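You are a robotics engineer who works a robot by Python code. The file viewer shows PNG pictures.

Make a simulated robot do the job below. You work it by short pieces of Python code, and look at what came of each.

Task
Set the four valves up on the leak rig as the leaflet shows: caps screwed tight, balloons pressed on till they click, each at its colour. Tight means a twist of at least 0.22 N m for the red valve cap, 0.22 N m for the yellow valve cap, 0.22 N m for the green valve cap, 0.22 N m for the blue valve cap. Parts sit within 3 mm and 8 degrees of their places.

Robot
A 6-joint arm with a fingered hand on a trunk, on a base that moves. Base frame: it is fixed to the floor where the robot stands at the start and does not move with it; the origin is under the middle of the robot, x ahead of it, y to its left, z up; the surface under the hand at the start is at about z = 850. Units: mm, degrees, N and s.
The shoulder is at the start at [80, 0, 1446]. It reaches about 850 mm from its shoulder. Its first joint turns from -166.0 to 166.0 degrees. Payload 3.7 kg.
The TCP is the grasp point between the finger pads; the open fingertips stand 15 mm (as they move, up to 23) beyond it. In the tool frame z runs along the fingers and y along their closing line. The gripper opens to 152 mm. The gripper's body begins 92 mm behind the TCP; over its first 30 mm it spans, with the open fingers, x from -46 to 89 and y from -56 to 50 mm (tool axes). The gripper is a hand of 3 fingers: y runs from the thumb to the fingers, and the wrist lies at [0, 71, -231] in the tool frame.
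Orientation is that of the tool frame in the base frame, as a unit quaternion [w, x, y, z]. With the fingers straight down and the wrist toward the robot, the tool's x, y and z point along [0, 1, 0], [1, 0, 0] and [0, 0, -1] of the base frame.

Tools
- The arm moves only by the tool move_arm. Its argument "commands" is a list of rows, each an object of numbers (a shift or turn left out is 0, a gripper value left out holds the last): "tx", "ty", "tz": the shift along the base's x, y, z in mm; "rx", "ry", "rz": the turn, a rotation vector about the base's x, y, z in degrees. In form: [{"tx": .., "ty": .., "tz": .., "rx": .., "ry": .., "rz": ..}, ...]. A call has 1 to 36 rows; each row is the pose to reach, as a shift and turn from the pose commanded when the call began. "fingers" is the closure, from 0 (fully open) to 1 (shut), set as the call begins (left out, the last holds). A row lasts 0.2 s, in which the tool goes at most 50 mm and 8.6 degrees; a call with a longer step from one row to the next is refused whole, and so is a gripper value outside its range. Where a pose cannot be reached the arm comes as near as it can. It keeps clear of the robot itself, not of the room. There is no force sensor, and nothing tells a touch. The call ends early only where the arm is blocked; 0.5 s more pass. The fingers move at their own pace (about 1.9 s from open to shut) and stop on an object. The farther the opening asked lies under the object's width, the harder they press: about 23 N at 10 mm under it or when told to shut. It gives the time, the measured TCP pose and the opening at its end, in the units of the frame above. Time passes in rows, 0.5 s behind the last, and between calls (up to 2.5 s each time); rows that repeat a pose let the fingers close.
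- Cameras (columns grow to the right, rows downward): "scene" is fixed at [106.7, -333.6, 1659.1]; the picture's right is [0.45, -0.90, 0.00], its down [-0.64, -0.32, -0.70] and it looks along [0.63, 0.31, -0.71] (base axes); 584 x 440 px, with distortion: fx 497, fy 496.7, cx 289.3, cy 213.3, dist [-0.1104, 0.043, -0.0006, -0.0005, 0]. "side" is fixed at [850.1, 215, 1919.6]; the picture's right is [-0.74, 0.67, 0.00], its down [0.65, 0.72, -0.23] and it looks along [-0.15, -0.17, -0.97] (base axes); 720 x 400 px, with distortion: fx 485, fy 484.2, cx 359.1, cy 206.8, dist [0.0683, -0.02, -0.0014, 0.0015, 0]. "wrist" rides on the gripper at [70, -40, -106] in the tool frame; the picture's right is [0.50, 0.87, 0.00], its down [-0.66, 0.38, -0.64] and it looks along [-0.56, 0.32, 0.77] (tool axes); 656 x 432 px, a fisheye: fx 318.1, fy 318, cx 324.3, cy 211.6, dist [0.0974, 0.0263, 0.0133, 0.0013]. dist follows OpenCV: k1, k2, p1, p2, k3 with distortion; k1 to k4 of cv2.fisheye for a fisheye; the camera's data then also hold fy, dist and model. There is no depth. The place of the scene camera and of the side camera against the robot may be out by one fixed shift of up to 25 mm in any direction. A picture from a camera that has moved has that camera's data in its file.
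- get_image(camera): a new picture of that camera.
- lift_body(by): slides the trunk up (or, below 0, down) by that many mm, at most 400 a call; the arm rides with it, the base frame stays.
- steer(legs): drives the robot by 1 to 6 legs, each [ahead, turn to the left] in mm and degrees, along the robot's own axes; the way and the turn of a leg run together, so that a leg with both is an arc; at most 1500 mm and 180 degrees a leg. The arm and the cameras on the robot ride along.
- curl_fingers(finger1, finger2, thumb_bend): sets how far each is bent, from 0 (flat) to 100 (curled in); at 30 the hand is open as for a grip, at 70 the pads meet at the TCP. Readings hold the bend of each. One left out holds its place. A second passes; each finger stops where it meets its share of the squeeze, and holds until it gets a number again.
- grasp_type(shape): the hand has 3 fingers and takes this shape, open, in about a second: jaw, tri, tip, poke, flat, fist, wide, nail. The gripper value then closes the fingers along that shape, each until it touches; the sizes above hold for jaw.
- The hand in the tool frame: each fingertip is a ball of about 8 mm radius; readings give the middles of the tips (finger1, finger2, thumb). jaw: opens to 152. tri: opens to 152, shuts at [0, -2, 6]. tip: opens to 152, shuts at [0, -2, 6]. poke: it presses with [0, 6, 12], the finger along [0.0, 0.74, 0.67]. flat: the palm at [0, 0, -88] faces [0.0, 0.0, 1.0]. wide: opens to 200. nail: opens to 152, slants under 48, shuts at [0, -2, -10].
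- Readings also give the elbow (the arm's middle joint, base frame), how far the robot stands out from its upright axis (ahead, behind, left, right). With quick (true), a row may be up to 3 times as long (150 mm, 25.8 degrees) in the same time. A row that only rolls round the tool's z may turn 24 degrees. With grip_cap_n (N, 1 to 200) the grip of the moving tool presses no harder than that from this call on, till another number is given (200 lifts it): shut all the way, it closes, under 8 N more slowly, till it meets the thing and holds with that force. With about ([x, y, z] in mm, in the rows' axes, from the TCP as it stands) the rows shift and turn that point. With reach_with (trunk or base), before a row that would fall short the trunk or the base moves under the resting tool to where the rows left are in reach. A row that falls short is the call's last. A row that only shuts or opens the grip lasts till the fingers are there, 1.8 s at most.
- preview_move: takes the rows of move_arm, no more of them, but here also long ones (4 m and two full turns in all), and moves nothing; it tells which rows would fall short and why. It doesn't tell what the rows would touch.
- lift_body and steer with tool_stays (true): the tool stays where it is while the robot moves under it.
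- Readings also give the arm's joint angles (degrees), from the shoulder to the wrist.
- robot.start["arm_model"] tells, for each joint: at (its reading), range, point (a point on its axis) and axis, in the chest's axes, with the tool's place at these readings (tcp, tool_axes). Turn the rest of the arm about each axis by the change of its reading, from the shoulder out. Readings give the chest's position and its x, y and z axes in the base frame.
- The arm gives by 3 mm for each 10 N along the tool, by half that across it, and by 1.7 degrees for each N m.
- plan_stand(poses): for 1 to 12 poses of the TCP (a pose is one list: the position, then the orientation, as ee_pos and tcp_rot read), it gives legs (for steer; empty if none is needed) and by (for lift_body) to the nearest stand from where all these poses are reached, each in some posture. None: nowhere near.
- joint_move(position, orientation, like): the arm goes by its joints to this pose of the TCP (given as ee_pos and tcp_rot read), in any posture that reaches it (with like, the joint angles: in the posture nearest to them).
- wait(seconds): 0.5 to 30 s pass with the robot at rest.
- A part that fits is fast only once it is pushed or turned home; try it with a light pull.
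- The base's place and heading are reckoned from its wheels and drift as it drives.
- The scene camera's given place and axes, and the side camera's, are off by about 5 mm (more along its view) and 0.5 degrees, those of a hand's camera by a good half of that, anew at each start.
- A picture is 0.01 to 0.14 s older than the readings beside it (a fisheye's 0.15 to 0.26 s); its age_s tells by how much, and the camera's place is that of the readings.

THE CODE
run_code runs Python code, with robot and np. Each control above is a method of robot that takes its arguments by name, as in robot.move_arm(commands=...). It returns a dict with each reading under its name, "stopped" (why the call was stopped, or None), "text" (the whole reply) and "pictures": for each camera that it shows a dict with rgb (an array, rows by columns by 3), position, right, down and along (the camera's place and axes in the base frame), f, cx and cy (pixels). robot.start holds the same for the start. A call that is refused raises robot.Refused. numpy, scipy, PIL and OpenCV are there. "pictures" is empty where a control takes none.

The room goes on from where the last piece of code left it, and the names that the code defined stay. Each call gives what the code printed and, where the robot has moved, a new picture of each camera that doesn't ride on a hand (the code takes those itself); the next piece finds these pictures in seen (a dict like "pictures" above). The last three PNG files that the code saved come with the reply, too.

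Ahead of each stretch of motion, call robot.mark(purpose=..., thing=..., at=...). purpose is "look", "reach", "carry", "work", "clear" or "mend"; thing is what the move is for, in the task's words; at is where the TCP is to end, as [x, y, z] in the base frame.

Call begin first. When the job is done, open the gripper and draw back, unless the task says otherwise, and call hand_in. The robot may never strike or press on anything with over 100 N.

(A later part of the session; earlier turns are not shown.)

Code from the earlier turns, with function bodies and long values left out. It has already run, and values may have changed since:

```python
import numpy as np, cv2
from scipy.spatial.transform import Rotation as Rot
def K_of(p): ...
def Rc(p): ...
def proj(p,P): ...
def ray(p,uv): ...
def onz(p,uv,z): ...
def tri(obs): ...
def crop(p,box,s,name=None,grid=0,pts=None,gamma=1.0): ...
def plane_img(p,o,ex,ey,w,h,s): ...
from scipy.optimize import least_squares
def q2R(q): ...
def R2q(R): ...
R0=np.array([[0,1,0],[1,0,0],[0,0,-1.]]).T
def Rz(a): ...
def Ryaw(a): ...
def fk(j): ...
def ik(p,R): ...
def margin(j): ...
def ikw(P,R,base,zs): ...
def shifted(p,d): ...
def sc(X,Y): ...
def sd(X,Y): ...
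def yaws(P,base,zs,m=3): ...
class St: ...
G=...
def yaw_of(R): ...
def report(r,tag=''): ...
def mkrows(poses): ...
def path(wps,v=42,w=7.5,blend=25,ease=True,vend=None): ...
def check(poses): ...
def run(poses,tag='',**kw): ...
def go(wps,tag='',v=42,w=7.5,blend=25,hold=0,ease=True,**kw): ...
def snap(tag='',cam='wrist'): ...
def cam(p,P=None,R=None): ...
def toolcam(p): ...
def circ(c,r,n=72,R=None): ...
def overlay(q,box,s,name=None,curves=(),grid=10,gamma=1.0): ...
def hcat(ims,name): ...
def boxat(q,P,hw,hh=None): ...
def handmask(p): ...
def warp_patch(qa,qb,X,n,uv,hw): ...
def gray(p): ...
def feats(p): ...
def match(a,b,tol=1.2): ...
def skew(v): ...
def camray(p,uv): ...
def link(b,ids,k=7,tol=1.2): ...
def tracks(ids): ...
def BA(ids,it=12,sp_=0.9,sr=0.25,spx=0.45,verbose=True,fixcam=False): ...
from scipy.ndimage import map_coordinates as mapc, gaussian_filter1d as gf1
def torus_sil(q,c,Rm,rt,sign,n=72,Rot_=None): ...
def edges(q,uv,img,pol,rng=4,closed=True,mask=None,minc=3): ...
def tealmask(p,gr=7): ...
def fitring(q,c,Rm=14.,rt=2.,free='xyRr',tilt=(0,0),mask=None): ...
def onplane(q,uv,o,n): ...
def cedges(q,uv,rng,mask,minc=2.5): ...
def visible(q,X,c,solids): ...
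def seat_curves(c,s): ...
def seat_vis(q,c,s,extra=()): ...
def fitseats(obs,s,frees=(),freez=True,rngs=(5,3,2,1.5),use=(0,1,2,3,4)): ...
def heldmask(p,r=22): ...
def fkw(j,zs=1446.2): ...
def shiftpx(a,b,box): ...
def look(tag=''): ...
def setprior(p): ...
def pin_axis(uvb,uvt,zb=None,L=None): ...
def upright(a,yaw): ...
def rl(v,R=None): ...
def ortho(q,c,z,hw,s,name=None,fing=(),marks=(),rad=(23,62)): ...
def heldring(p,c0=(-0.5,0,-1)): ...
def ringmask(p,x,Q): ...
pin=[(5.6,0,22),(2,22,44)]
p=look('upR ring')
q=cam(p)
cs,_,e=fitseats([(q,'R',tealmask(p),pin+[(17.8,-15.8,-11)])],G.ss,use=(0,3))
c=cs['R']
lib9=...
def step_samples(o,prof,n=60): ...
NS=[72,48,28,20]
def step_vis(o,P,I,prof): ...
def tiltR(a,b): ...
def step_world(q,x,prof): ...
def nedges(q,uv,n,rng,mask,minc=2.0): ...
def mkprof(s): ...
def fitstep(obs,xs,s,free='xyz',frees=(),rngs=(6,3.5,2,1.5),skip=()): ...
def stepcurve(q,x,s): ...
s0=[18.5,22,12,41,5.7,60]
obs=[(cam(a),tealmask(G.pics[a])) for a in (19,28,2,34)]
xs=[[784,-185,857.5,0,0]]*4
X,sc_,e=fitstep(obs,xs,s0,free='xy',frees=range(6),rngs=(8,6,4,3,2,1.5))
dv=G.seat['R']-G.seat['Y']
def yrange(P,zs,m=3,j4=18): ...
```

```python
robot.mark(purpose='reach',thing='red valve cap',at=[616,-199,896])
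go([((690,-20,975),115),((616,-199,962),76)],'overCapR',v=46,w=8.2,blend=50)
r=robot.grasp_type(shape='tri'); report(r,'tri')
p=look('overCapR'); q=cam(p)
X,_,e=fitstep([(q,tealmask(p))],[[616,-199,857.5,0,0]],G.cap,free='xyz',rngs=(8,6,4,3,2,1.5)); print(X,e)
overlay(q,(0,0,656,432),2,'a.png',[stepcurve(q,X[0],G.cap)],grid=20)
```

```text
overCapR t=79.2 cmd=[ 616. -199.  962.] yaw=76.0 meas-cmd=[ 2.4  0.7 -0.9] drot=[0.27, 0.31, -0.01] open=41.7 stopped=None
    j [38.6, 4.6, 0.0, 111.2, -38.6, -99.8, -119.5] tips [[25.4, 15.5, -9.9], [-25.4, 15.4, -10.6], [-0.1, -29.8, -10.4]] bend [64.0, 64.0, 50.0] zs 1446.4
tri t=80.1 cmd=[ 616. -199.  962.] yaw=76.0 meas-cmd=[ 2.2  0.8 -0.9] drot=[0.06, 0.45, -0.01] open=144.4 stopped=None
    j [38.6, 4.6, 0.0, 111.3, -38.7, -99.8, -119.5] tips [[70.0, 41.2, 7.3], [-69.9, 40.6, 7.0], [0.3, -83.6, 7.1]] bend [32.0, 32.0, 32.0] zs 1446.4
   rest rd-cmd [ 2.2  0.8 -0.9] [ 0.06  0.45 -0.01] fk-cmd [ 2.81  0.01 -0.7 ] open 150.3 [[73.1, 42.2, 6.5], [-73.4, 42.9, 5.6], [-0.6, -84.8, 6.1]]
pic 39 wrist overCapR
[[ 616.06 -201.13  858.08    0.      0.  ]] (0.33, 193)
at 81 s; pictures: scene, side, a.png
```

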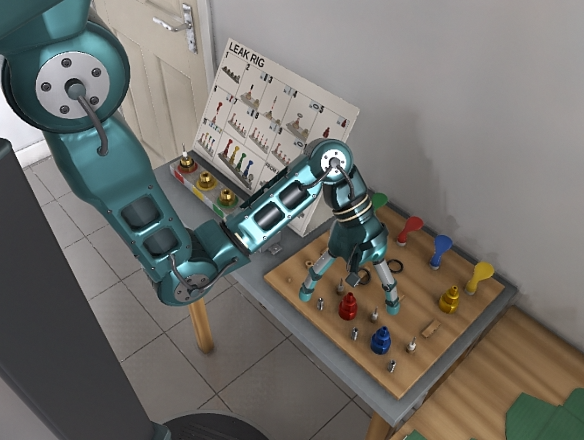

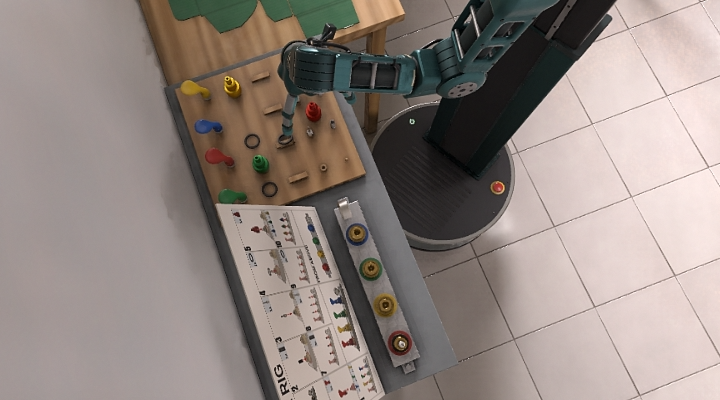

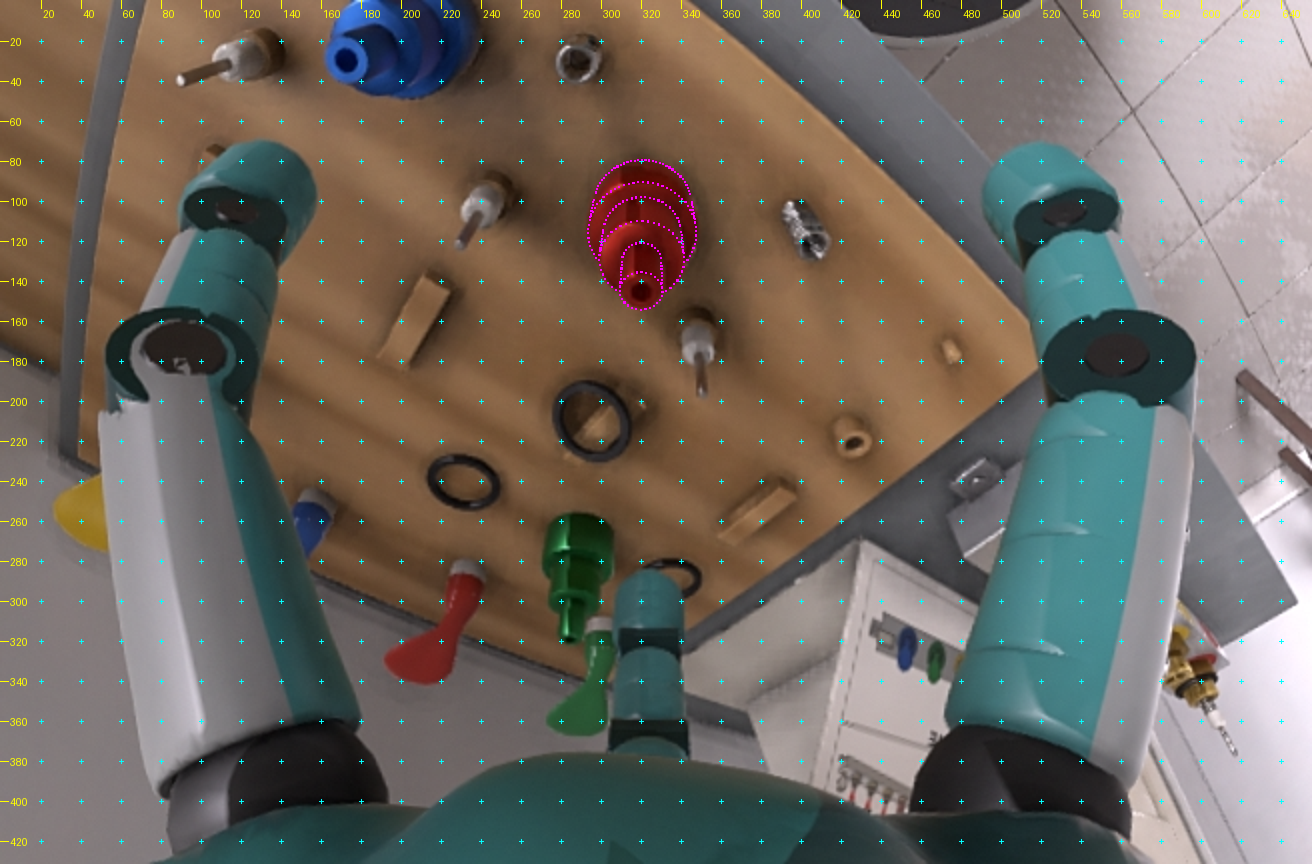

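```python
q=cam(39); G.T={}
for k,uv,z in [('P2',(350.5,196),904.5),('P3',(229,121.5),904.5),('P4',(89.5,39.5),904.5),('S2',(407,120.5),883.3),('S3',(289,31),883.3),('capB',(172,30),918.3)]:
    G.T[k]=onz(q,uv,z); print(k,G.T[k])
gc=np.array([-1.0,0,0])
t=X[0,:3]-G.R@gc+[0.5,0.3,0]; t[2]=897.3
go([((t[0],t[1],940),76),(t,76)],'atCapR',v=9,fingers=0.73,ease=False,blend=5)
p=look('atCapR'); q=cam(p)
X,s_,e=fitstep([(q,tealmask(p))],X,G.cap,free='xyz'); print(X,e,'tool',(X[0,:3]-G.P)@G.R)
X2,s2_,e=fitstep([(q,tealmask(p))],X,G.cap,free='xy',frees=range(6),rngs=(2,1.5)); print(X2,s2_,e)
overlay(q,(240,110,410,300),5,'a.png',[stepcurve(q,X[0],G.cap)],grid=10,gamma=.7)
```

```text
P2 [ 653.65 -170.34  904.5 ]
P3 [ 622.24 -252.54  904.5 ]
P4 [ 591.   -334.76  904.5 ]
S2 [ 601.74 -148.67  883.3 ]
S3 [ 570.47 -231.74  883.3 ]
capB [ 575.36 -282.34  918.3 ]
atCapR t=82.7 cmd=[ 615.6 -200.6  897.3] yaw=76.0 meas-cmd=[-0.1 -0.2  1.1] drot=[0.06, 0.45, -0.01] open=47.8 stopped=None
    j [39.1, 2.4, 0.0, 100.2, -37.9, -89.0, -111.6] tips [[25.1, 13.0, 6.4], [-24.0, 13.6, 6.4], [-0.5, -34.5, 5.4]] bend [59.0, 60.0, 56.0] zs 1446.4
   rest rd-cmd [ 0.01 -0.52  0.9 ] [ 0.06  0.45 -0.01] fk-cmd [ 1.48 -0.49  1.51] open 42.0 [[24.6, 14.2, 6.3], [-24.0, 13.6, 6.4], [-0.2, -30.3, 5.9]]
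pic 40 wrist atCapR
[[ 616.96 -200.52  857.75    0.      0.  ]] (0.3, 185) tool [-1.32  0.4  39.55]
[[ 616.73 -200.59  857.75    0.      0.  ]] [16.74 23.3  12.15 42.53  5.68 62.23] (0.25, 190)
at 83 s; pictures: scene, side, a.png
```

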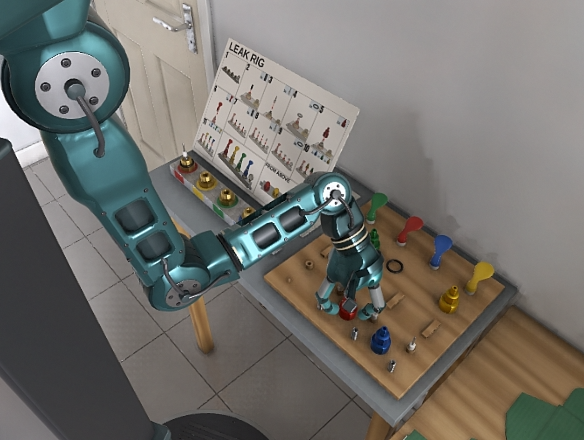

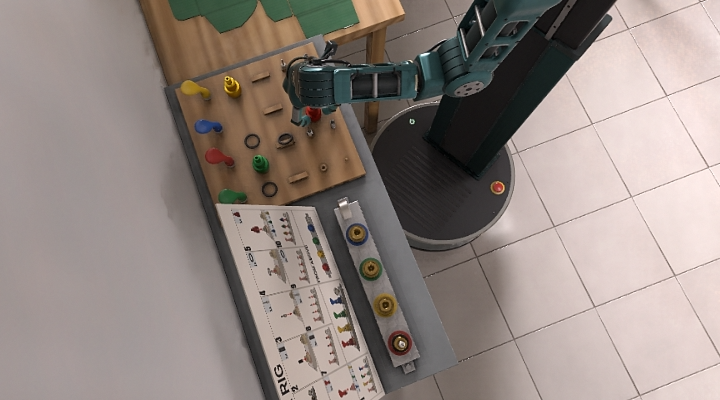

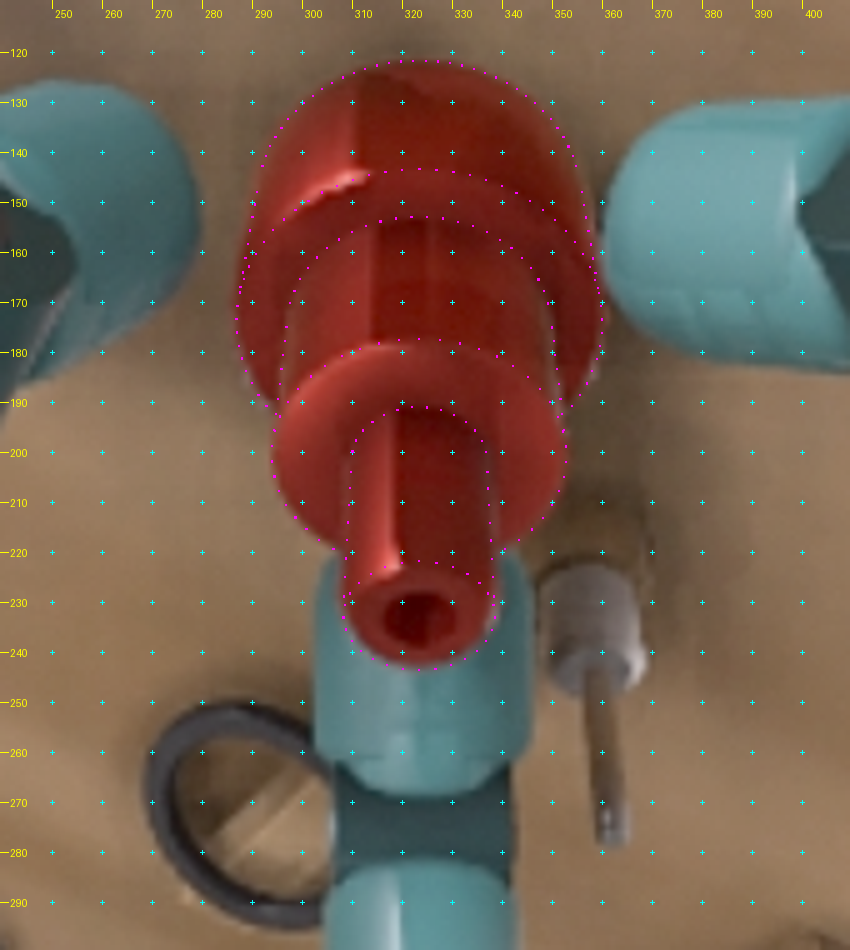

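```python
G.cap=np.array([16.8,23.1,12.15,42.4,5.65,61.5])
X,s_,e=fitstep([(cam(40),tealmask(G.pics[40]))],X,G.cap,free='xyz',rngs=(2,1.5)); print(X,e,'tool',(X[0,:3]-G.P)@G.R)
def heldstep(p,s,x0,free='xyzab',rngs=(4,2.5,1.5,1.5),skip=()):
    """pose of a held stepped part in a frame that has the tool's origin, z up (yaw 0)"""
    q=cam(p,np.zeros(3),R0); X,_,e=fitstep([(q,tealmask(p))],[x0],s,free=free,rngs=rngs,skip=skip); x=X[0]
    return x,x[:3]@R0,R0.T@tiltR(x[3],x[4])@np.array([0,0,-1.]),q,e
run([(G.P,G.R)],'gripCapR',fingers=1.0,grip_cap_n=12)
robot.mark(purpose='carry',thing='red valve cap to the red seat',at=[815,301,1000])
go([((G.P[0],G.P[1],965),76)],'liftCapR',v=25)
p=look('liftCapR')
xh,hb,ha,q,e=heldstep(p,G.cap,[0.4,-1.3,-39.5,0,0]); print(xh,hb,ha,e)
overlay(q,(240,110,410,300),5,'a.png',[stepcurve(q,xh,G.cap)],grid=10,gamma=.7)
crop(p,(0,0,656,432),2,'b.png',grid=20)
```

```text
[[ 616.7  -200.6   858.01    0.      0.  ]] (0.32, 192) tool [-1.09  0.26 39.29]
gripCapR t=84.7 cmd=[ 615.6 -200.6  897.3] yaw=76.0 meas-cmd=[ 0.  -0.3  1. ] drot=[0.27, 0.31, -0.01] open=20.8 stopped=None
    j [39.1, 2.4, 0.0, 100.1, -37.8, -89.0, -111.6] tips [[14.9, 9.4, 5.5], [-16.2, 8.9, 6.2], [0.4, -16.6, 5.0]] bend [65.0, 64.0, 65.0] zs 1446.4
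liftCapR t=86.1 cmd=[ 615.6 -200.6  965. ] yaw=76.0 meas-cmd=[ 0.4 -1.   1.2] drot=[0.03, 0.23, 0.11] open=20.7 stopped=None
    j [39.2, 4.9, 0.0, 112.1, -38.6, -100.2, -120.6] tips [[14.9, 9.4, 5.5], [-16.2, 8.9, 6.2], [0.4, -16.6, 5.0]] bend [65.0, 64.0, 65.0] zs 1446.4
   rest rd-cmd [ 0.21 -1.02  0.8 ] [0.03 0.23 0.11] fk-cmd [ 1.87 -1.41  1.  ] open 20.7 [[14.9, 9.4, 5.5], [-16.2, 8.9, 6.2], [0.4, -16.6, 5.0]]
pic 41 wrist liftCapR
[ -0.87  -1.76 -39.58   0.32   3.13] [-1.76 -0.87 39.58] [ 0.01 -0.05  1.  ] (0.22, 115)
at 87 s; pictures: scene, side, a.png, b.png
```

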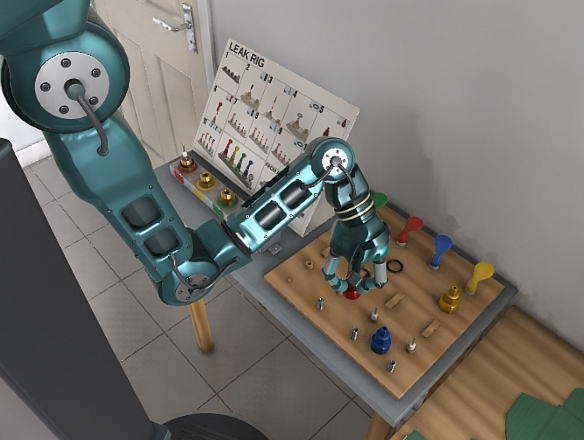

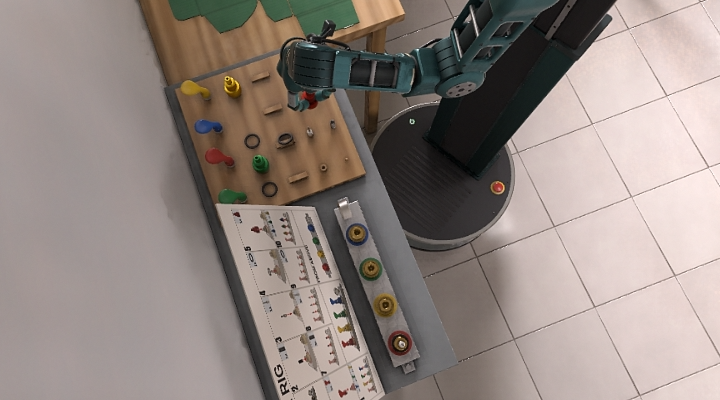

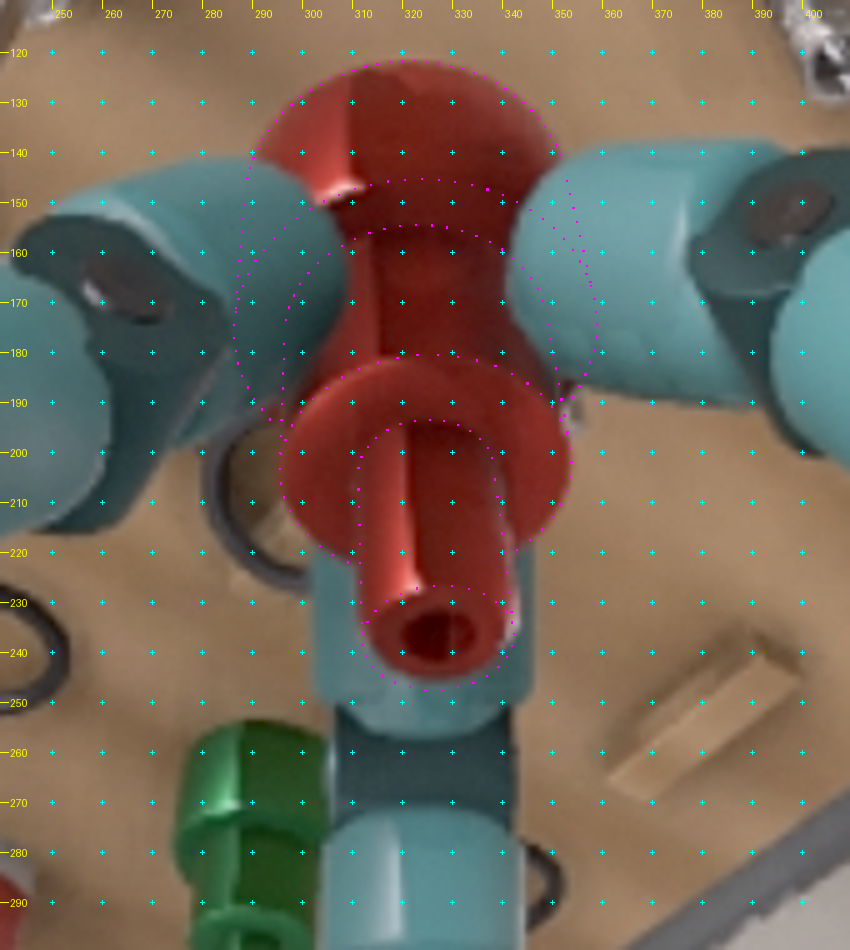

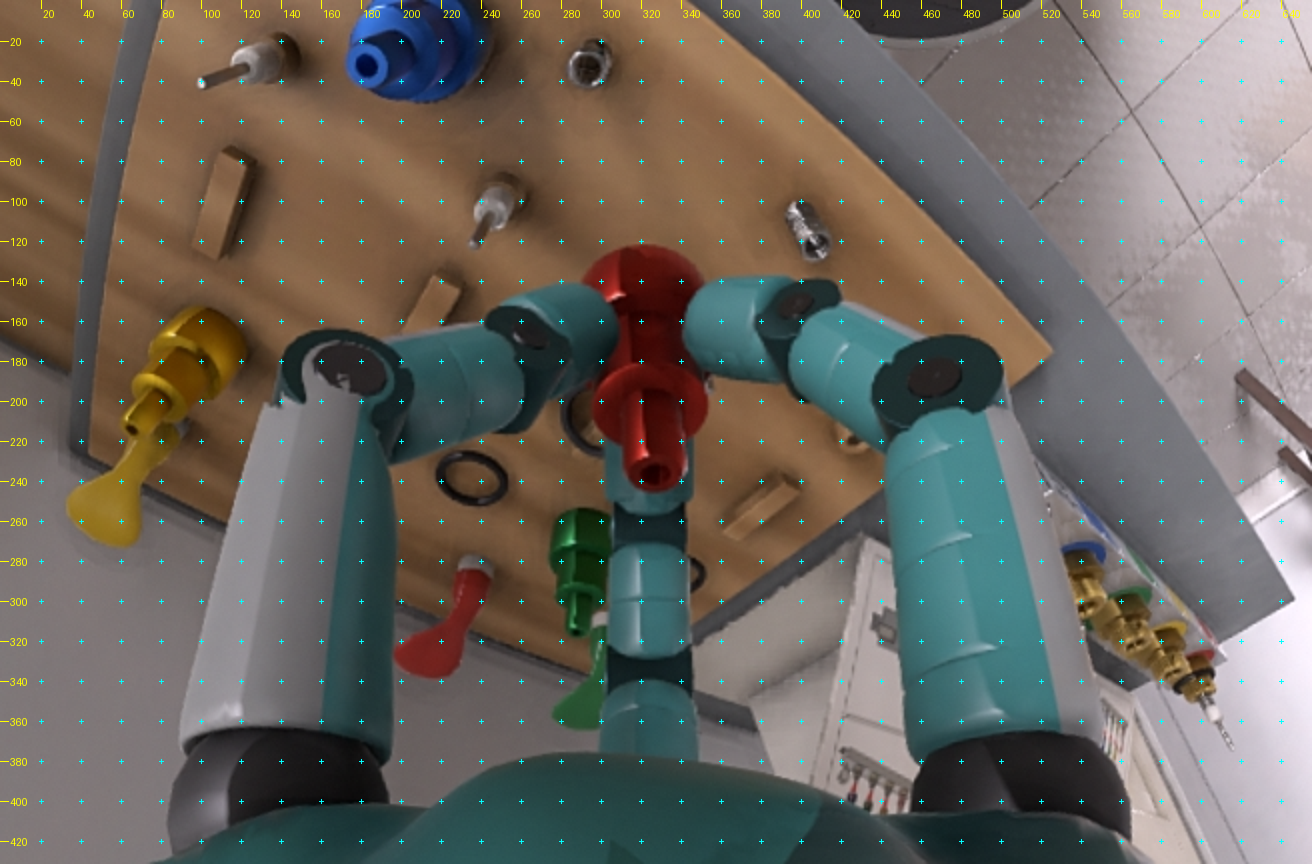

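```python
SK=(9,11)
capS=np.array([16.85,22.9,12.2,42.2,5.6,60.8,2.7,60.8])
obs=[(cam(39),tealmask(G.pics[39])),(cam(40),tealmask(G.pics[40],5))]
X,s_,e=fitstep(obs,[[616.06,-201.13,858,0,0],[616.9,-200.55,857.8,0,0]],capS,free='xy',frees=[0,1,2,3,4,5,6],rngs=(2,1.5,1.5),skip=SK); print(X,s_,e)
s_[7]=s_[5]; G.cap=s_.copy()
xh0,hb0,ha0,q0,e=heldstep(G.pics[40],G.cap,[0.4,-1.3,-39.5,0,0],skip=SK,rngs=(2.5,1.5,1.5)); print('before grip',xh0,e)
xh,hb,ha,q,e=heldstep(G.pics[41],G.cap,xh,skip=SK,rngs=(3,2,1.5,1.5)); print(xh,hb,ha,e)
hcat([overlay(q0,(275,110,375,255),6,None,[stepcurve(q0,xh0,G.cap)],grid=10,gamma=.7),overlay(q,(275,110,375,255),6,None,[stepcurve(q,xh,G.cap)],grid=10,gamma=.7)],'a.png')
```

```text
[[ 616.27 -201.03  858.      0.      0.  ]
 [ 617.07 -200.48  857.8     0.      0.  ]] [17.06 22.95 12.23 42.08  5.79 61.94  2.77 60.8 ] (0.28, 425)
before grip [  0.46  -1.6  -39.94   0.11   0.2 ] (0.29, 197)
[ -0.51  -2.42 -40.6    0.45   3.22] [-2.42 -0.51 40.6 ] [ 0.01 -0.06  1.  ] (0.34, 132)
at 87 s; pictures: a.png
```

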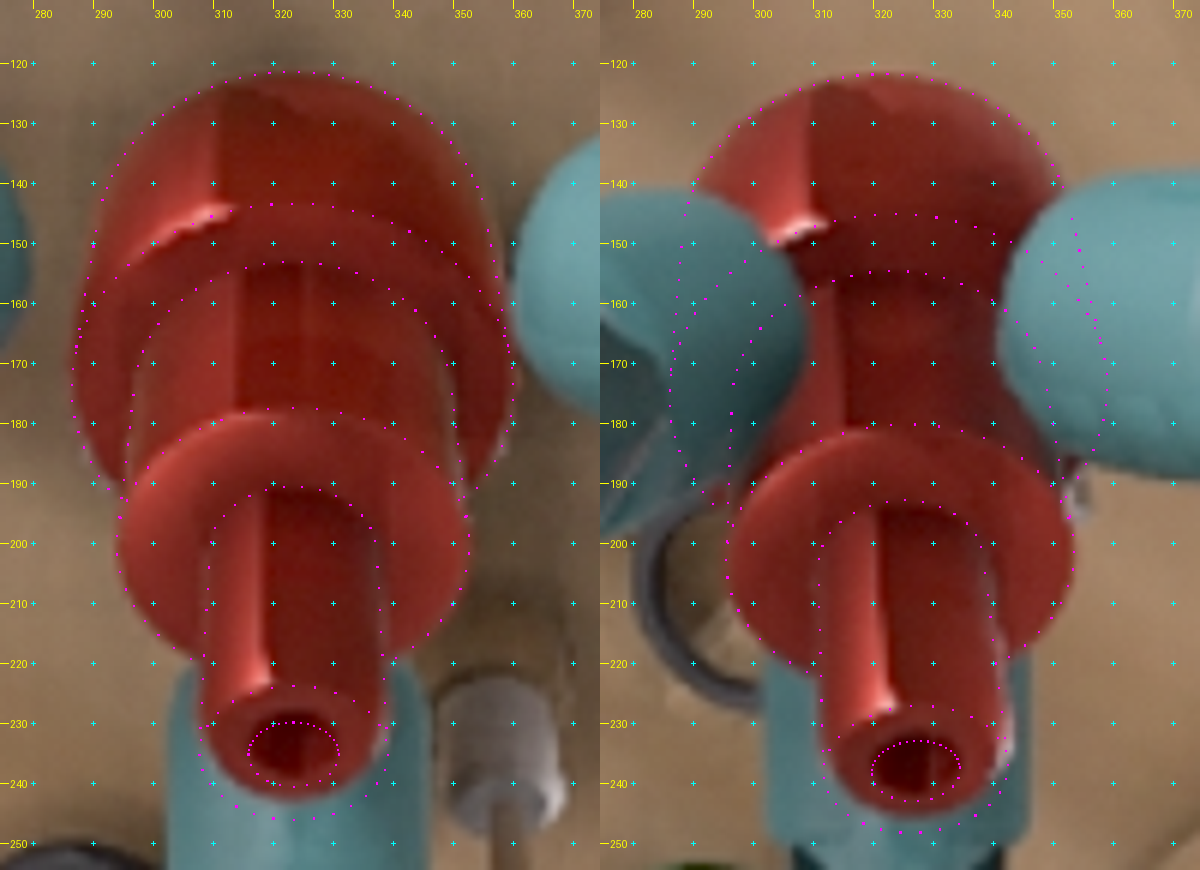

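```python
G.cap=np.array([17.0,22.95,12.2,42.15,5.75,60.9,2.75,60.9]); SK=(7,9,11)
xh0,hb0,ha0,q0,e=heldstep(G.pics[40],G.cap,[0.4,-1.3,-39.5,0,0],skip=SK,rngs=(2.5,1.5,1.5)); print('before grip',xh0,e)
xh,hb,ha,q,e=heldstep(G.pics[41],G.cap,[-.7,-1.9,-39.7,.4,3],skip=SK,rngs=(2.5,1.5,1.5)); print(xh,hb,ha,e)
xh,hb,ha,q,e=heldstep(G.pics[41],G.cap,[-.7,-1.9,xh0[2],.4,3],free='xyab',skip=SK,rngs=(2.5,1.5,1.5)); print(xh,hb,ha,e)
Rp=upright(ha,193); tgt=G.seat['R']+[0,0,44.3+16]-Rp@hb; print(tgt)
robot.mark(purpose='carry',thing='red valve cap to the red seat',at=[float(v) for v in tgt])
go([((650,-110,1000),105),((800,268,1012),Rp),(tgt,Rp)],'cap hoverR',v=46,w=8.2,blend=35)
p=look('cap hoverR'); q=cam(p)
xh,hb,ha,qh,e=heldstep(p,G.cap,xh,free='xyab',skip=SK,rngs=(2.5,1.5,1.5)); print(xh,hb,ha,e)
def capmask(p,xh):
    m=tealmask(p).astype(np.uint8); uv=proj(cam(p,np.zeros(3),R0),step_world(cam(p,np.zeros(3),R0),xh,mkprof(G.cap))[0])
    h=np.zeros_like(m); cv2.fillConvexPoly(h,cv2.convexHull(uv.round().astype(np.int32)),1); return (m|cv2.dilate(h,np.ones((7,7),np.uint8)))>0
ringsol=[(17.8,-15.8,-11)]
cs,_,e=fitseats([(q,'R',capmask(p,xh),pin+ringsol)],G.ss,use=(0,3)); print(cs,e,'cap-seat',G.P+G.R@hb-cs['R']); c=cs['R']
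overlay(q,(270,35,380,255),6,'a.png',[seat_curves(c,G.ss)[0],circ(c,11.6,40),circ(c+[0,0,10],5.6,24),circ(c+[0,0,44.3],1.8,12),circ(G.P+G.R@hb,17,60)],grid=10)
crop(p,(0,0,656,432),2,'b.png',grid=20)
```

```text
before grip [  0.38  -1.49 -39.77   0.05   0.18] (0.25, 203)
[ -0.73  -1.99 -39.68   0.32   3.19] [-1.99 -0.73 39.68] [ 0.01 -0.06  1.  ] (0.27, 126)
[ -0.71  -2.02 -39.77   0.36   3.21] [-2.02 -0.71 39.77] [ 0.01 -0.06  1.  ] (0.27, 126)
[ 817.28  299.33 1003.33]
cap hoverR t=90.4 cmd=[ 817.3  299.3 1003.3] yaw=-167.0 meas-cmd=[ 2.2 -2.3 -1.4] drot=[-0.17, 0.16, 0.01] open=20.7 stopped=None
    j [-24.9, 32.3, 0.0, 78.4, -11.7, -75.9, -161.1] tips [[14.9, 9.4, 5.5], [-16.2, 8.9, 6.2], [0.4, -16.6, 5.0]] bend [65.0, 64.0, 65.0] zs 1446.4
   rest rd-cmd [ 1.32 -2.53 -2.33] [-0.07 -0.08 -0.08] fk-cmd [ 1.93 -2.75 -1.3 ] open 20.7 [[14.9, 9.4, 5.5], [-16.2, 8.9, 6.2], [0.4, -16.6, 5.0]]
pic 42 wrist cap hoverR
[ -1.16  -2.18 -39.77   0.15   3.57] [-2.18 -1.16 39.77] [ 0.   -0.06  1.  ] (0.23, 130)
{'R': array([814.55, 303.25, 904.43])} (0.15, 105) cap-seat [ 1.14 -1.79 59.14]
at 91 s; pictures: scene, side, a.png, b.png
```

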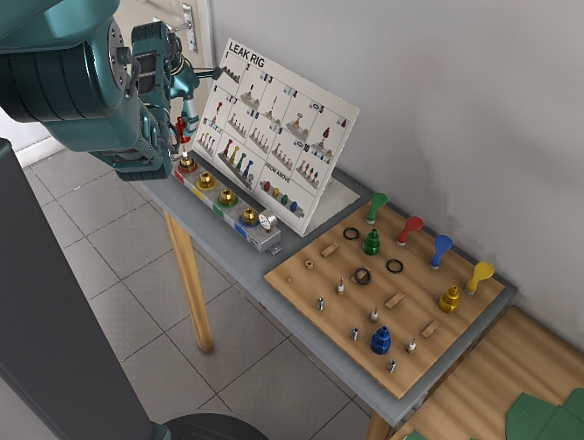

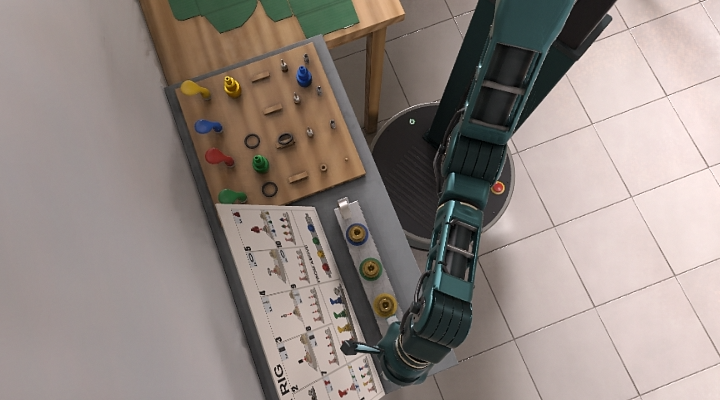

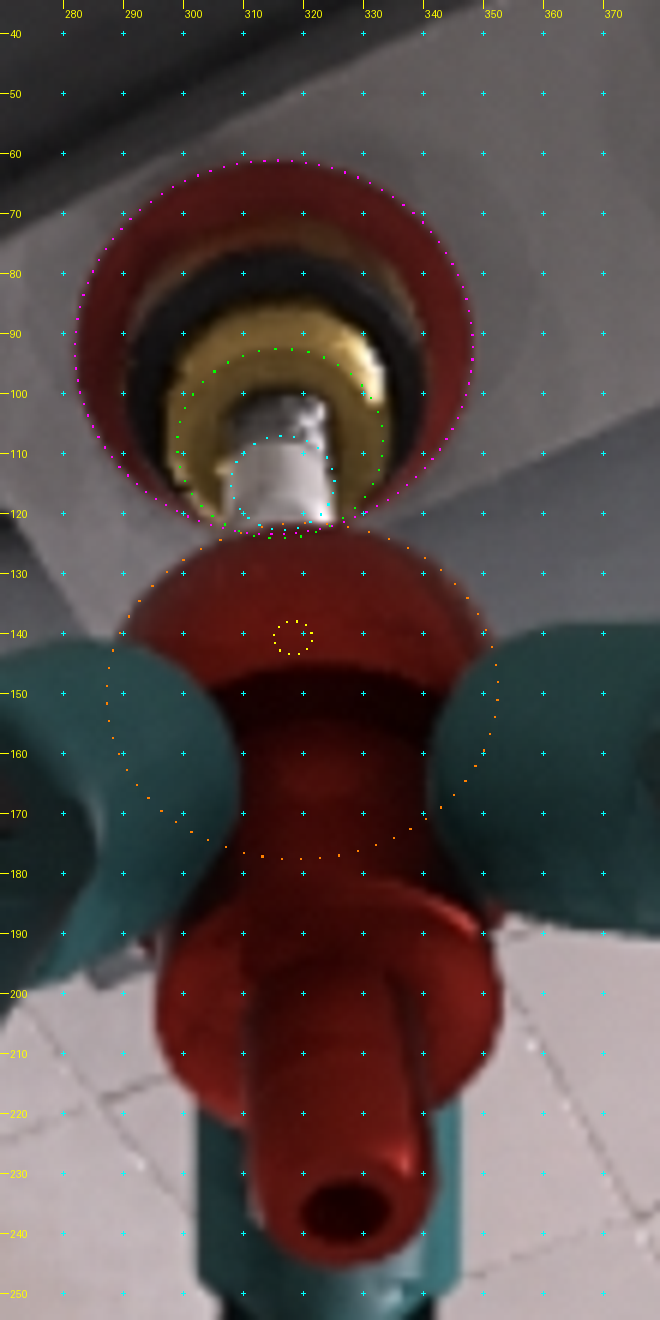

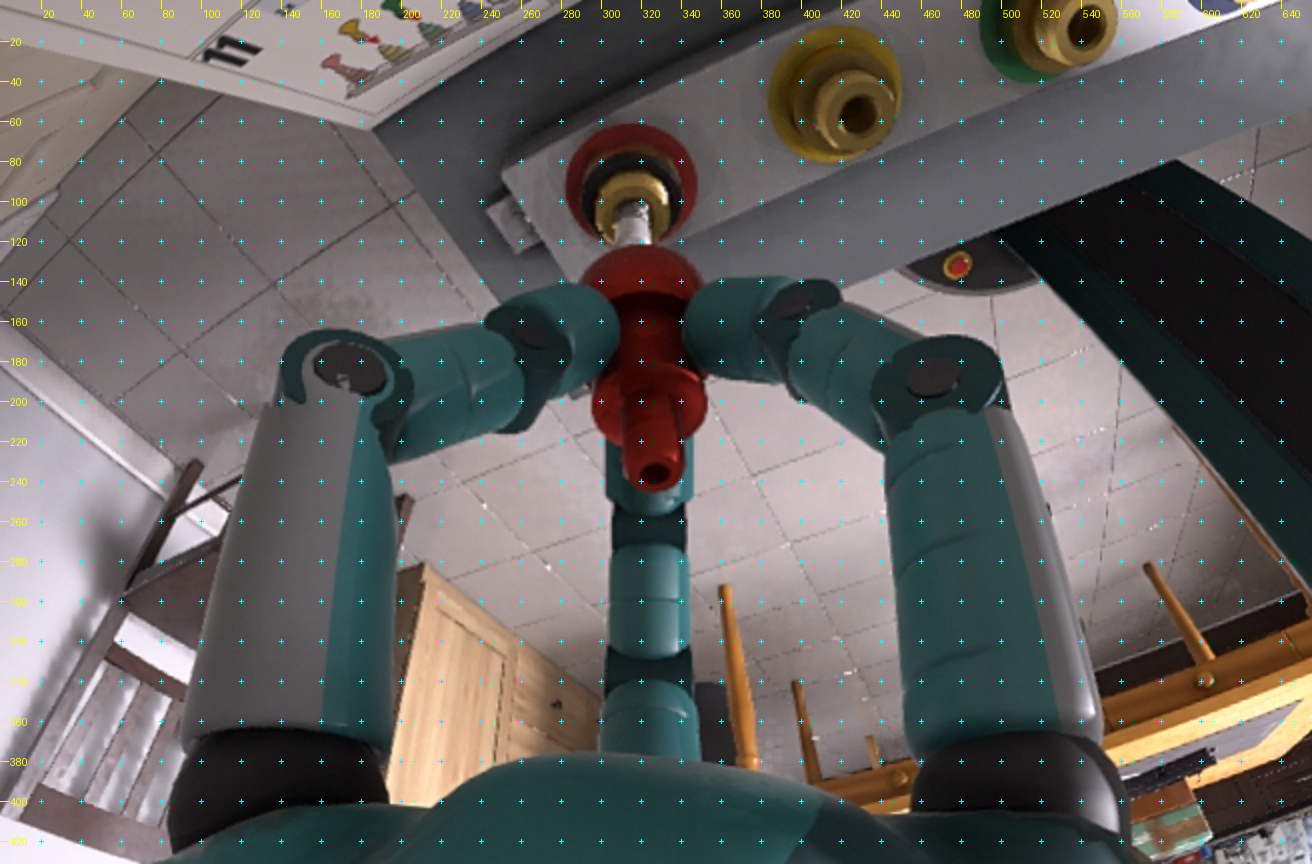

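```python
csY,_,e=fitseats([(q,'Y',tealmask(p),())],G.ss); print(csY,e,'R-Y',c-csY['Y'])
RY=c-csY['Y']
Rp=upright(ha,193); seatc=np.array([815.0,302.3,903.8])
t1=seatc+[0,0,46]-Rp@hb; t2=seatc+[0,0,14]-Rp@hb
go([(t1,Rp),(t2,Rp)],'cap aboveR',v=12,blend=3)
p=look('cap aboveR'); q=cam(p)
xh,hb,ha,qh,e=heldstep(p,G.cap,xh,free='xyab',skip=SK,rngs=(2.5,1.5,1.5)); print(xh,hb,ha,e)
G.seat['R']=seatc; G.seat['Y']=seatc-RY
cs,_,e=fitseats([(q,'R',capmask(p,xh),pin+ringsol)],G.ss,use=(0,)); print(cs,e,'cap-seat',G.P+G.R@hb-cs['R']); c=cs['R']
csY,_,e=fitseats([(q,'Y',tealmask(p),())],G.ss); print(csY['Y']+RY,e,'cap-seat',G.P+G.R@hb-csY['Y']-RY)
overlay(q,(260,15,520,255),4,'a.png',[seat_curves(c,G.ss)[0],circ(c,11.6,40),torus_sil(q,c+[0,0,-13.4],15.4,2.42,1),circ(G.P+G.R@hb,17,60),np.concatenate(seat_curves(csY['Y'],G.ss))],grid=10)
```

```text
{'Y': array([785.66, 226.99, 905.01])} (0.21, 209) R-Y [28.89 76.25 -0.58]
cap aboveR t=92.3 cmd=[816.8 300.4 957.6] yaw=-167.0 meas-cmd=[ 2.  -1.4 -0.8] drot=[-0.09, 0.15, -0.16] open=20.7 stopped=None
    j [-25.2, 31.5, 0.0, 70.4, -12.4, -67.7, -158.9] tips [[14.9, 9.4, 5.5], [-16.2, 8.9, 6.2], [0.4, -16.6, 5.0]] bend [65.0, 64.0, 65.0] zs 1446.4
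   rest rd-cmd [ 2.   -1.38 -0.56] [-0.09  0.15 -0.16] fk-cmd [ 1.49 -1.26  0.88] open 20.7 [[14.9, 9.4, 5.5], [-16.2, 8.9, 6.2], [0.4, -16.6, 5.0]]
pic 43 wrist cap aboveR
[ -1.31  -1.97 -39.77   0.39   3.79] [-1.97 -1.31 39.77] [ 0.01 -0.07  1.  ] (0.3, 121)
{'R': array([814.29, 301.55, 902.83])} (0.12, 63) cap-seat [ 0.91  0.58 14.96]
[814.12 301.5  902.14] (0.24, 197) cap-seat [ 1.08  0.63 15.65]
at 93 s; pictures: scene, side, a.png
```

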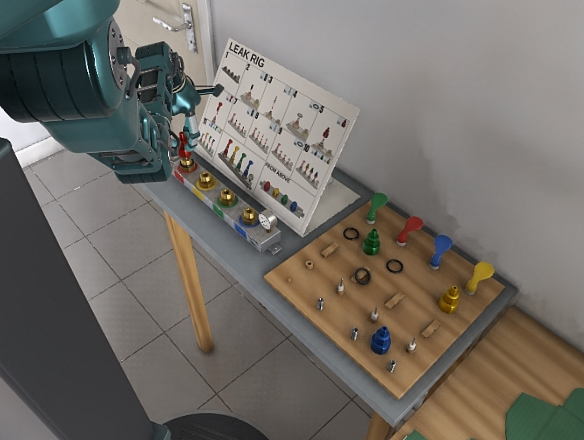

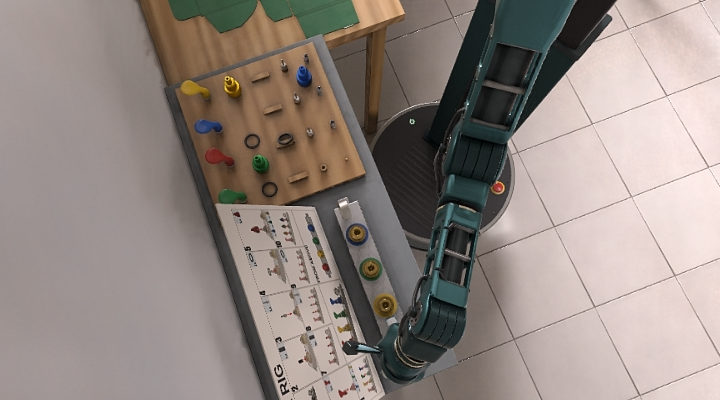

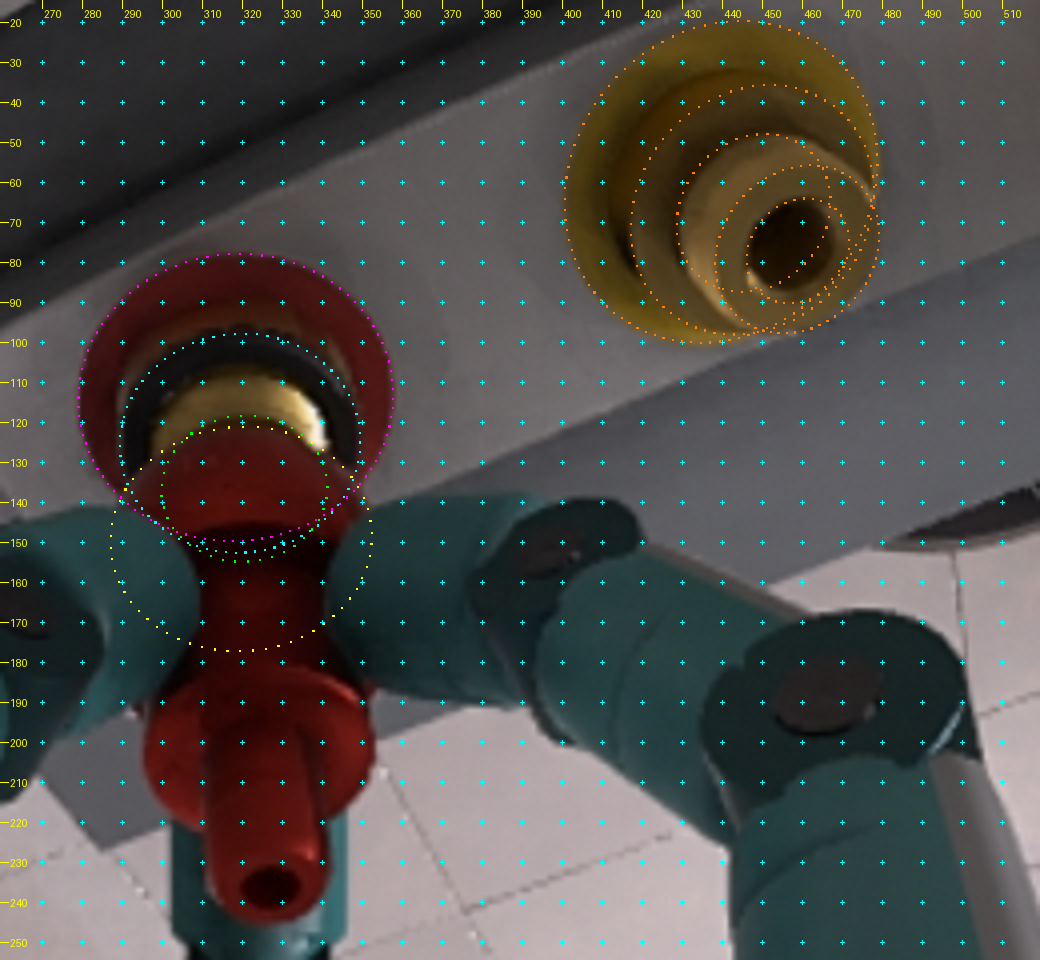

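```python
def capcheck(tag,n='R',ref=None,show=True):
    global xh,hb,ha,cs
    p=look(tag); q=cam(p)
    xh,hb,ha,qh,e=heldstep(p,G.cap,xh,free='xyzab',skip=SK,rngs=(3,2,1.5,1.5)); print(' held',xh,e)
    cs,_,e=fitseats([(q,n,capmask(p,xh),pin+ringsol)],G.ss,use=(0,)); c=cs[n]; B=G.P+G.R@hb
    print(' seat',c,e,'cap-seat',B-c,'cap tilt',np.degrees((G.R@ha)[:2]))
    cur=[seat_curves(c,G.ss)[0],torus_sil(q,c+[0,0,-13.4],15.4,2.42,1),circ(B,17,60)]
    if ref:
        cy,_,e=fitseats([(q,ref[0],tealmask(p),())],G.ss); print(' by ref',cy[ref[0]]+ref[1],e,'cap-seat',B-cy[ref[0]]-ref[1])
    if show: overlay(q,(260,70,390,260),5,'a.png',cur,grid=10,gamma=.7)
    return p,B-c
Rp=upright(ha,193); seatc=np.array([814.25,301.5,902.7])
go([(seatc+[0,0,11]-Rp@hb,Rp),(seatc+[0,0,2]-Rp@hb,Rp)],'cap low',v=4,blend=0,ease=False)
p,d=capcheck('cap low',ref=('Y',RY))
```

```text
cap low t=94.0 cmd=[816.  299.6 944.5] yaw=-167.0 meas-cmd=[-0.3 -0.7 -0.5] drot=[-0.27, -0.11, -0.15] open=20.7 stopped=None
    j [-25.2, 30.9, 0.0, 68.5, -12.7, -65.2, -158.2] tips [[14.9, 9.4, 5.5], [-16.2, 8.9, 6.2], [0.4, -16.6, 5.0]] bend [65.0, 64.0, 65.0] zs 1446.4
   rest rd-cmd [-0.24 -0.72 -0.35] [-0.27 -0.11 -0.15] fk-cmd [ 1.06 -1.39  0.75] open 20.7 [[14.9, 9.4, 5.5], [-16.2, 8.9, 6.2], [0.4, -16.6, 5.0]]
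pic 44 wrist cap low
 held [ -1.06  -1.92 -39.52   0.19   3.4 ] (0.26, 126)
 seat [815.14 301.66 903.59] (0.14, 60) cap-seat [-1.1  -0.25  1.37] cap tilt [-0.42  0.1 ]
 by ref [815.05 301.65 902.62] (0.21, 182) cap-seat [-1.01 -0.25  2.34]
at 95 s; pictures: scene, side, a.png
```

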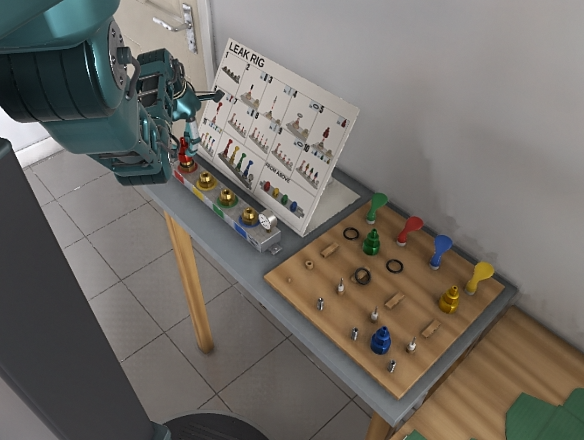

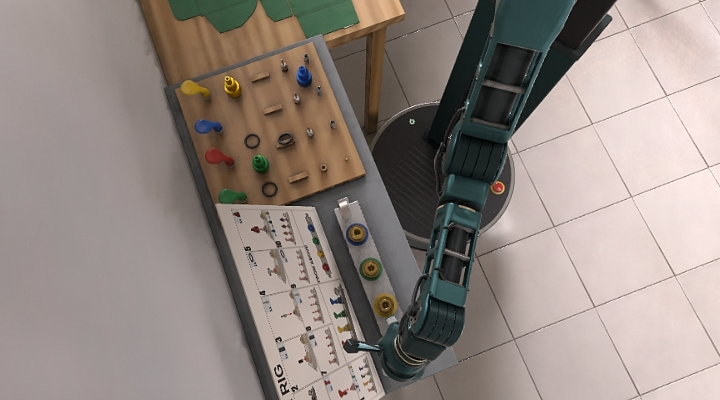

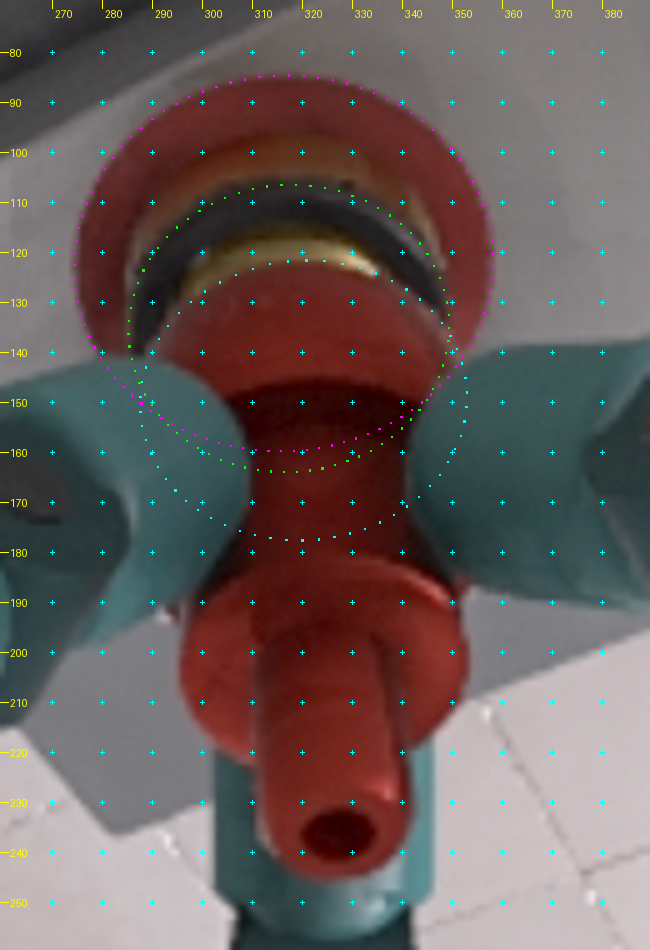

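```python
t=G.P+[0.8,0.2,0]
go([(t+[0,0,-1],None),(t+[0,0,-7.5],None)],'cap on',v=2.5,blend=0,ease=False)
p,d=capcheck('cap on',ref=('Y',RY))
```

```text
cap on t=96.3 cmd=[816.8 299.8 937. ] yaw=-167.0 meas-cmd=[ 1.2 -1.3  0.2] drot=[-0.2, -0.02, -0.15] open=20.4 stopped=None
    j [-25.1, 31.1, 0.0, 66.5, -12.8, -63.6, -157.9] tips [[14.9, 9.4, 5.5], [-16.2, 8.9, 6.2], [0.4, -16.6, 5.0]] bend [65.0, 64.0, 65.0] zs 1446.3
   rest rd-cmd [ 1.76 -1.82  2.05] [-0.19 -0.19 -0.24] fk-cmd [ 2.4  -1.13  2.99] open 20.5 [[14.9, 9.4, 5.5], [-16.2, 8.9, 6.2], [0.4, -16.6, 5.0]]
pic 45 wrist cap on
 held [ -1.6   -1.59 -39.95   0.96   4.19] (0.24, 128)
 seat [814.33 301.87 901.98] (0.11, 54) cap-seat [ 1.08 -0.47 -4.99] cap tilt [ 0.52 -0.47]
 by ref [814.3  301.71 901.41] (0.22, 180) cap-seat [ 1.11 -0.3  -4.42]
at 97 s; pictures: scene, side, a.png
```

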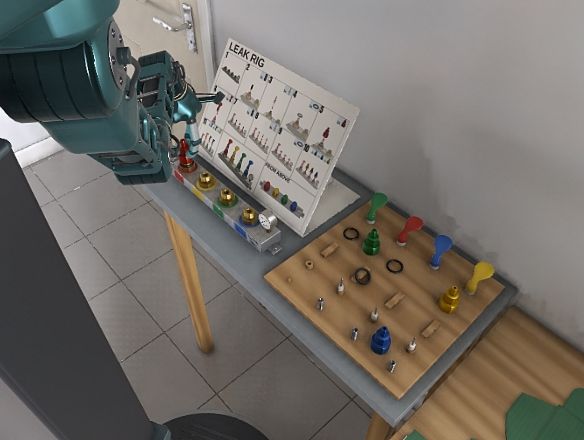

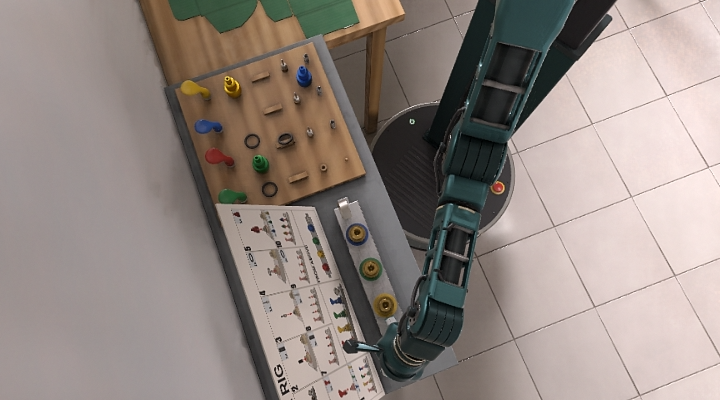

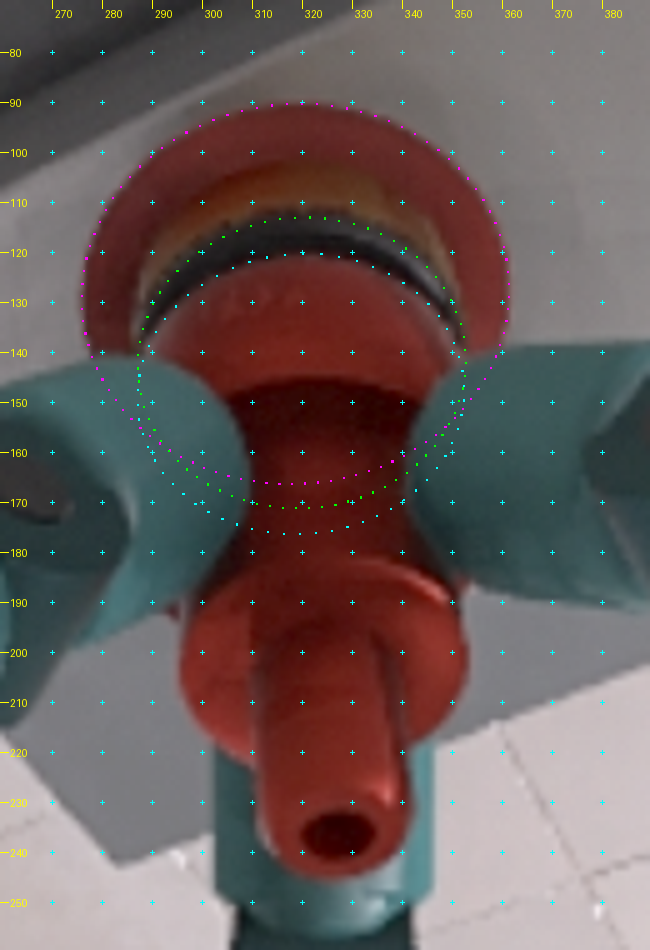

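```python
dlt=np.array([1.0,0.1,0]); G.ct=G.ct+dlt; G.ct0=G.ct.copy()
for n in 'RYGB': G.seat[n]=np.array([814.9,300.3,903.0])-('RYGB'.index(n))*np.array([29.2,76.0,0])
xh[:3]+=R0@dlt; hb=hb+dlt
def stroke(piv,ang,dz,dxy=(0,0),w=7.5):
    n=int(np.ceil(abs(ang)/w)); out=[]
    for k in range(1,n+1):
        s=k/n; Q=Rz(ang*s); out.append((piv+Q@(G.P-piv)+np.array([dxy[0],dxy[1],dz])*s,Q@G.R))
    return out
piv=G.P+G.R@(hb-ha*17); print('pivot',piv,G.seat['R'])
ps=stroke(piv,-75,-0.8,(G.seat['R']-piv)[:2]); print(check(ps), ikw(*ps[-1],G.base,G.zs))
robot.mark(purpose='work',thing='screw the red valve cap tight',at=[float(v) for v in ps[-1][0]])
run(ps,'turn1')
p,d=capcheck('turn1')
crop(p,(0,0,656,432),2,'b.png',grid=20)
```

```text
pivot [815.38 300.55 914.  ] [814.9 300.3 903. ]
[23. 32. 40. 42. 39. 36. 33. 30. 27. 25.] [-29.42  45.5    0.    38.77 -35.74 -90.42 -79.03]
turn1 t=99.2 cmd=[814.6 298.7 936.2] yaw=118.0 meas-cmd=[ 1.1 -1.   1.4] drot=[-0.14, 0.12, 0.02] open=20.1 stopped=None
    j [-29.2, 45.8, 0.0, 38.5, -35.7, -90.4, -79.4] tips [[14.7, 8.1, 6.5], [-16.2, 8.9, 6.2], [0.4, -16.6, 5.0]] bend [66.0, 64.0, 65.0] zs 1447.2
   rest rd-cmd [ 1.12 -1.    1.55] [0.06 0.28 0.02] fk-cmd [ 1.38 -1.17  2.85] open 20.1 [[14.7, 8.1, 6.5], [-16.2, 8.9, 6.2], [0.4, -16.6, 5.0]]
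pic 46 wrist turn1
 held [ -1.33  -1.14 -40.55   0.91   4.02] (0.21, 126)
 seat [815.54 301.03 903.12] (0.13, 52) cap-seat [-0.34 -0.47 -7.51] cap tilt [-0.35 -0.44]
at 100 s; pictures: scene, side, a.png, b.png
```

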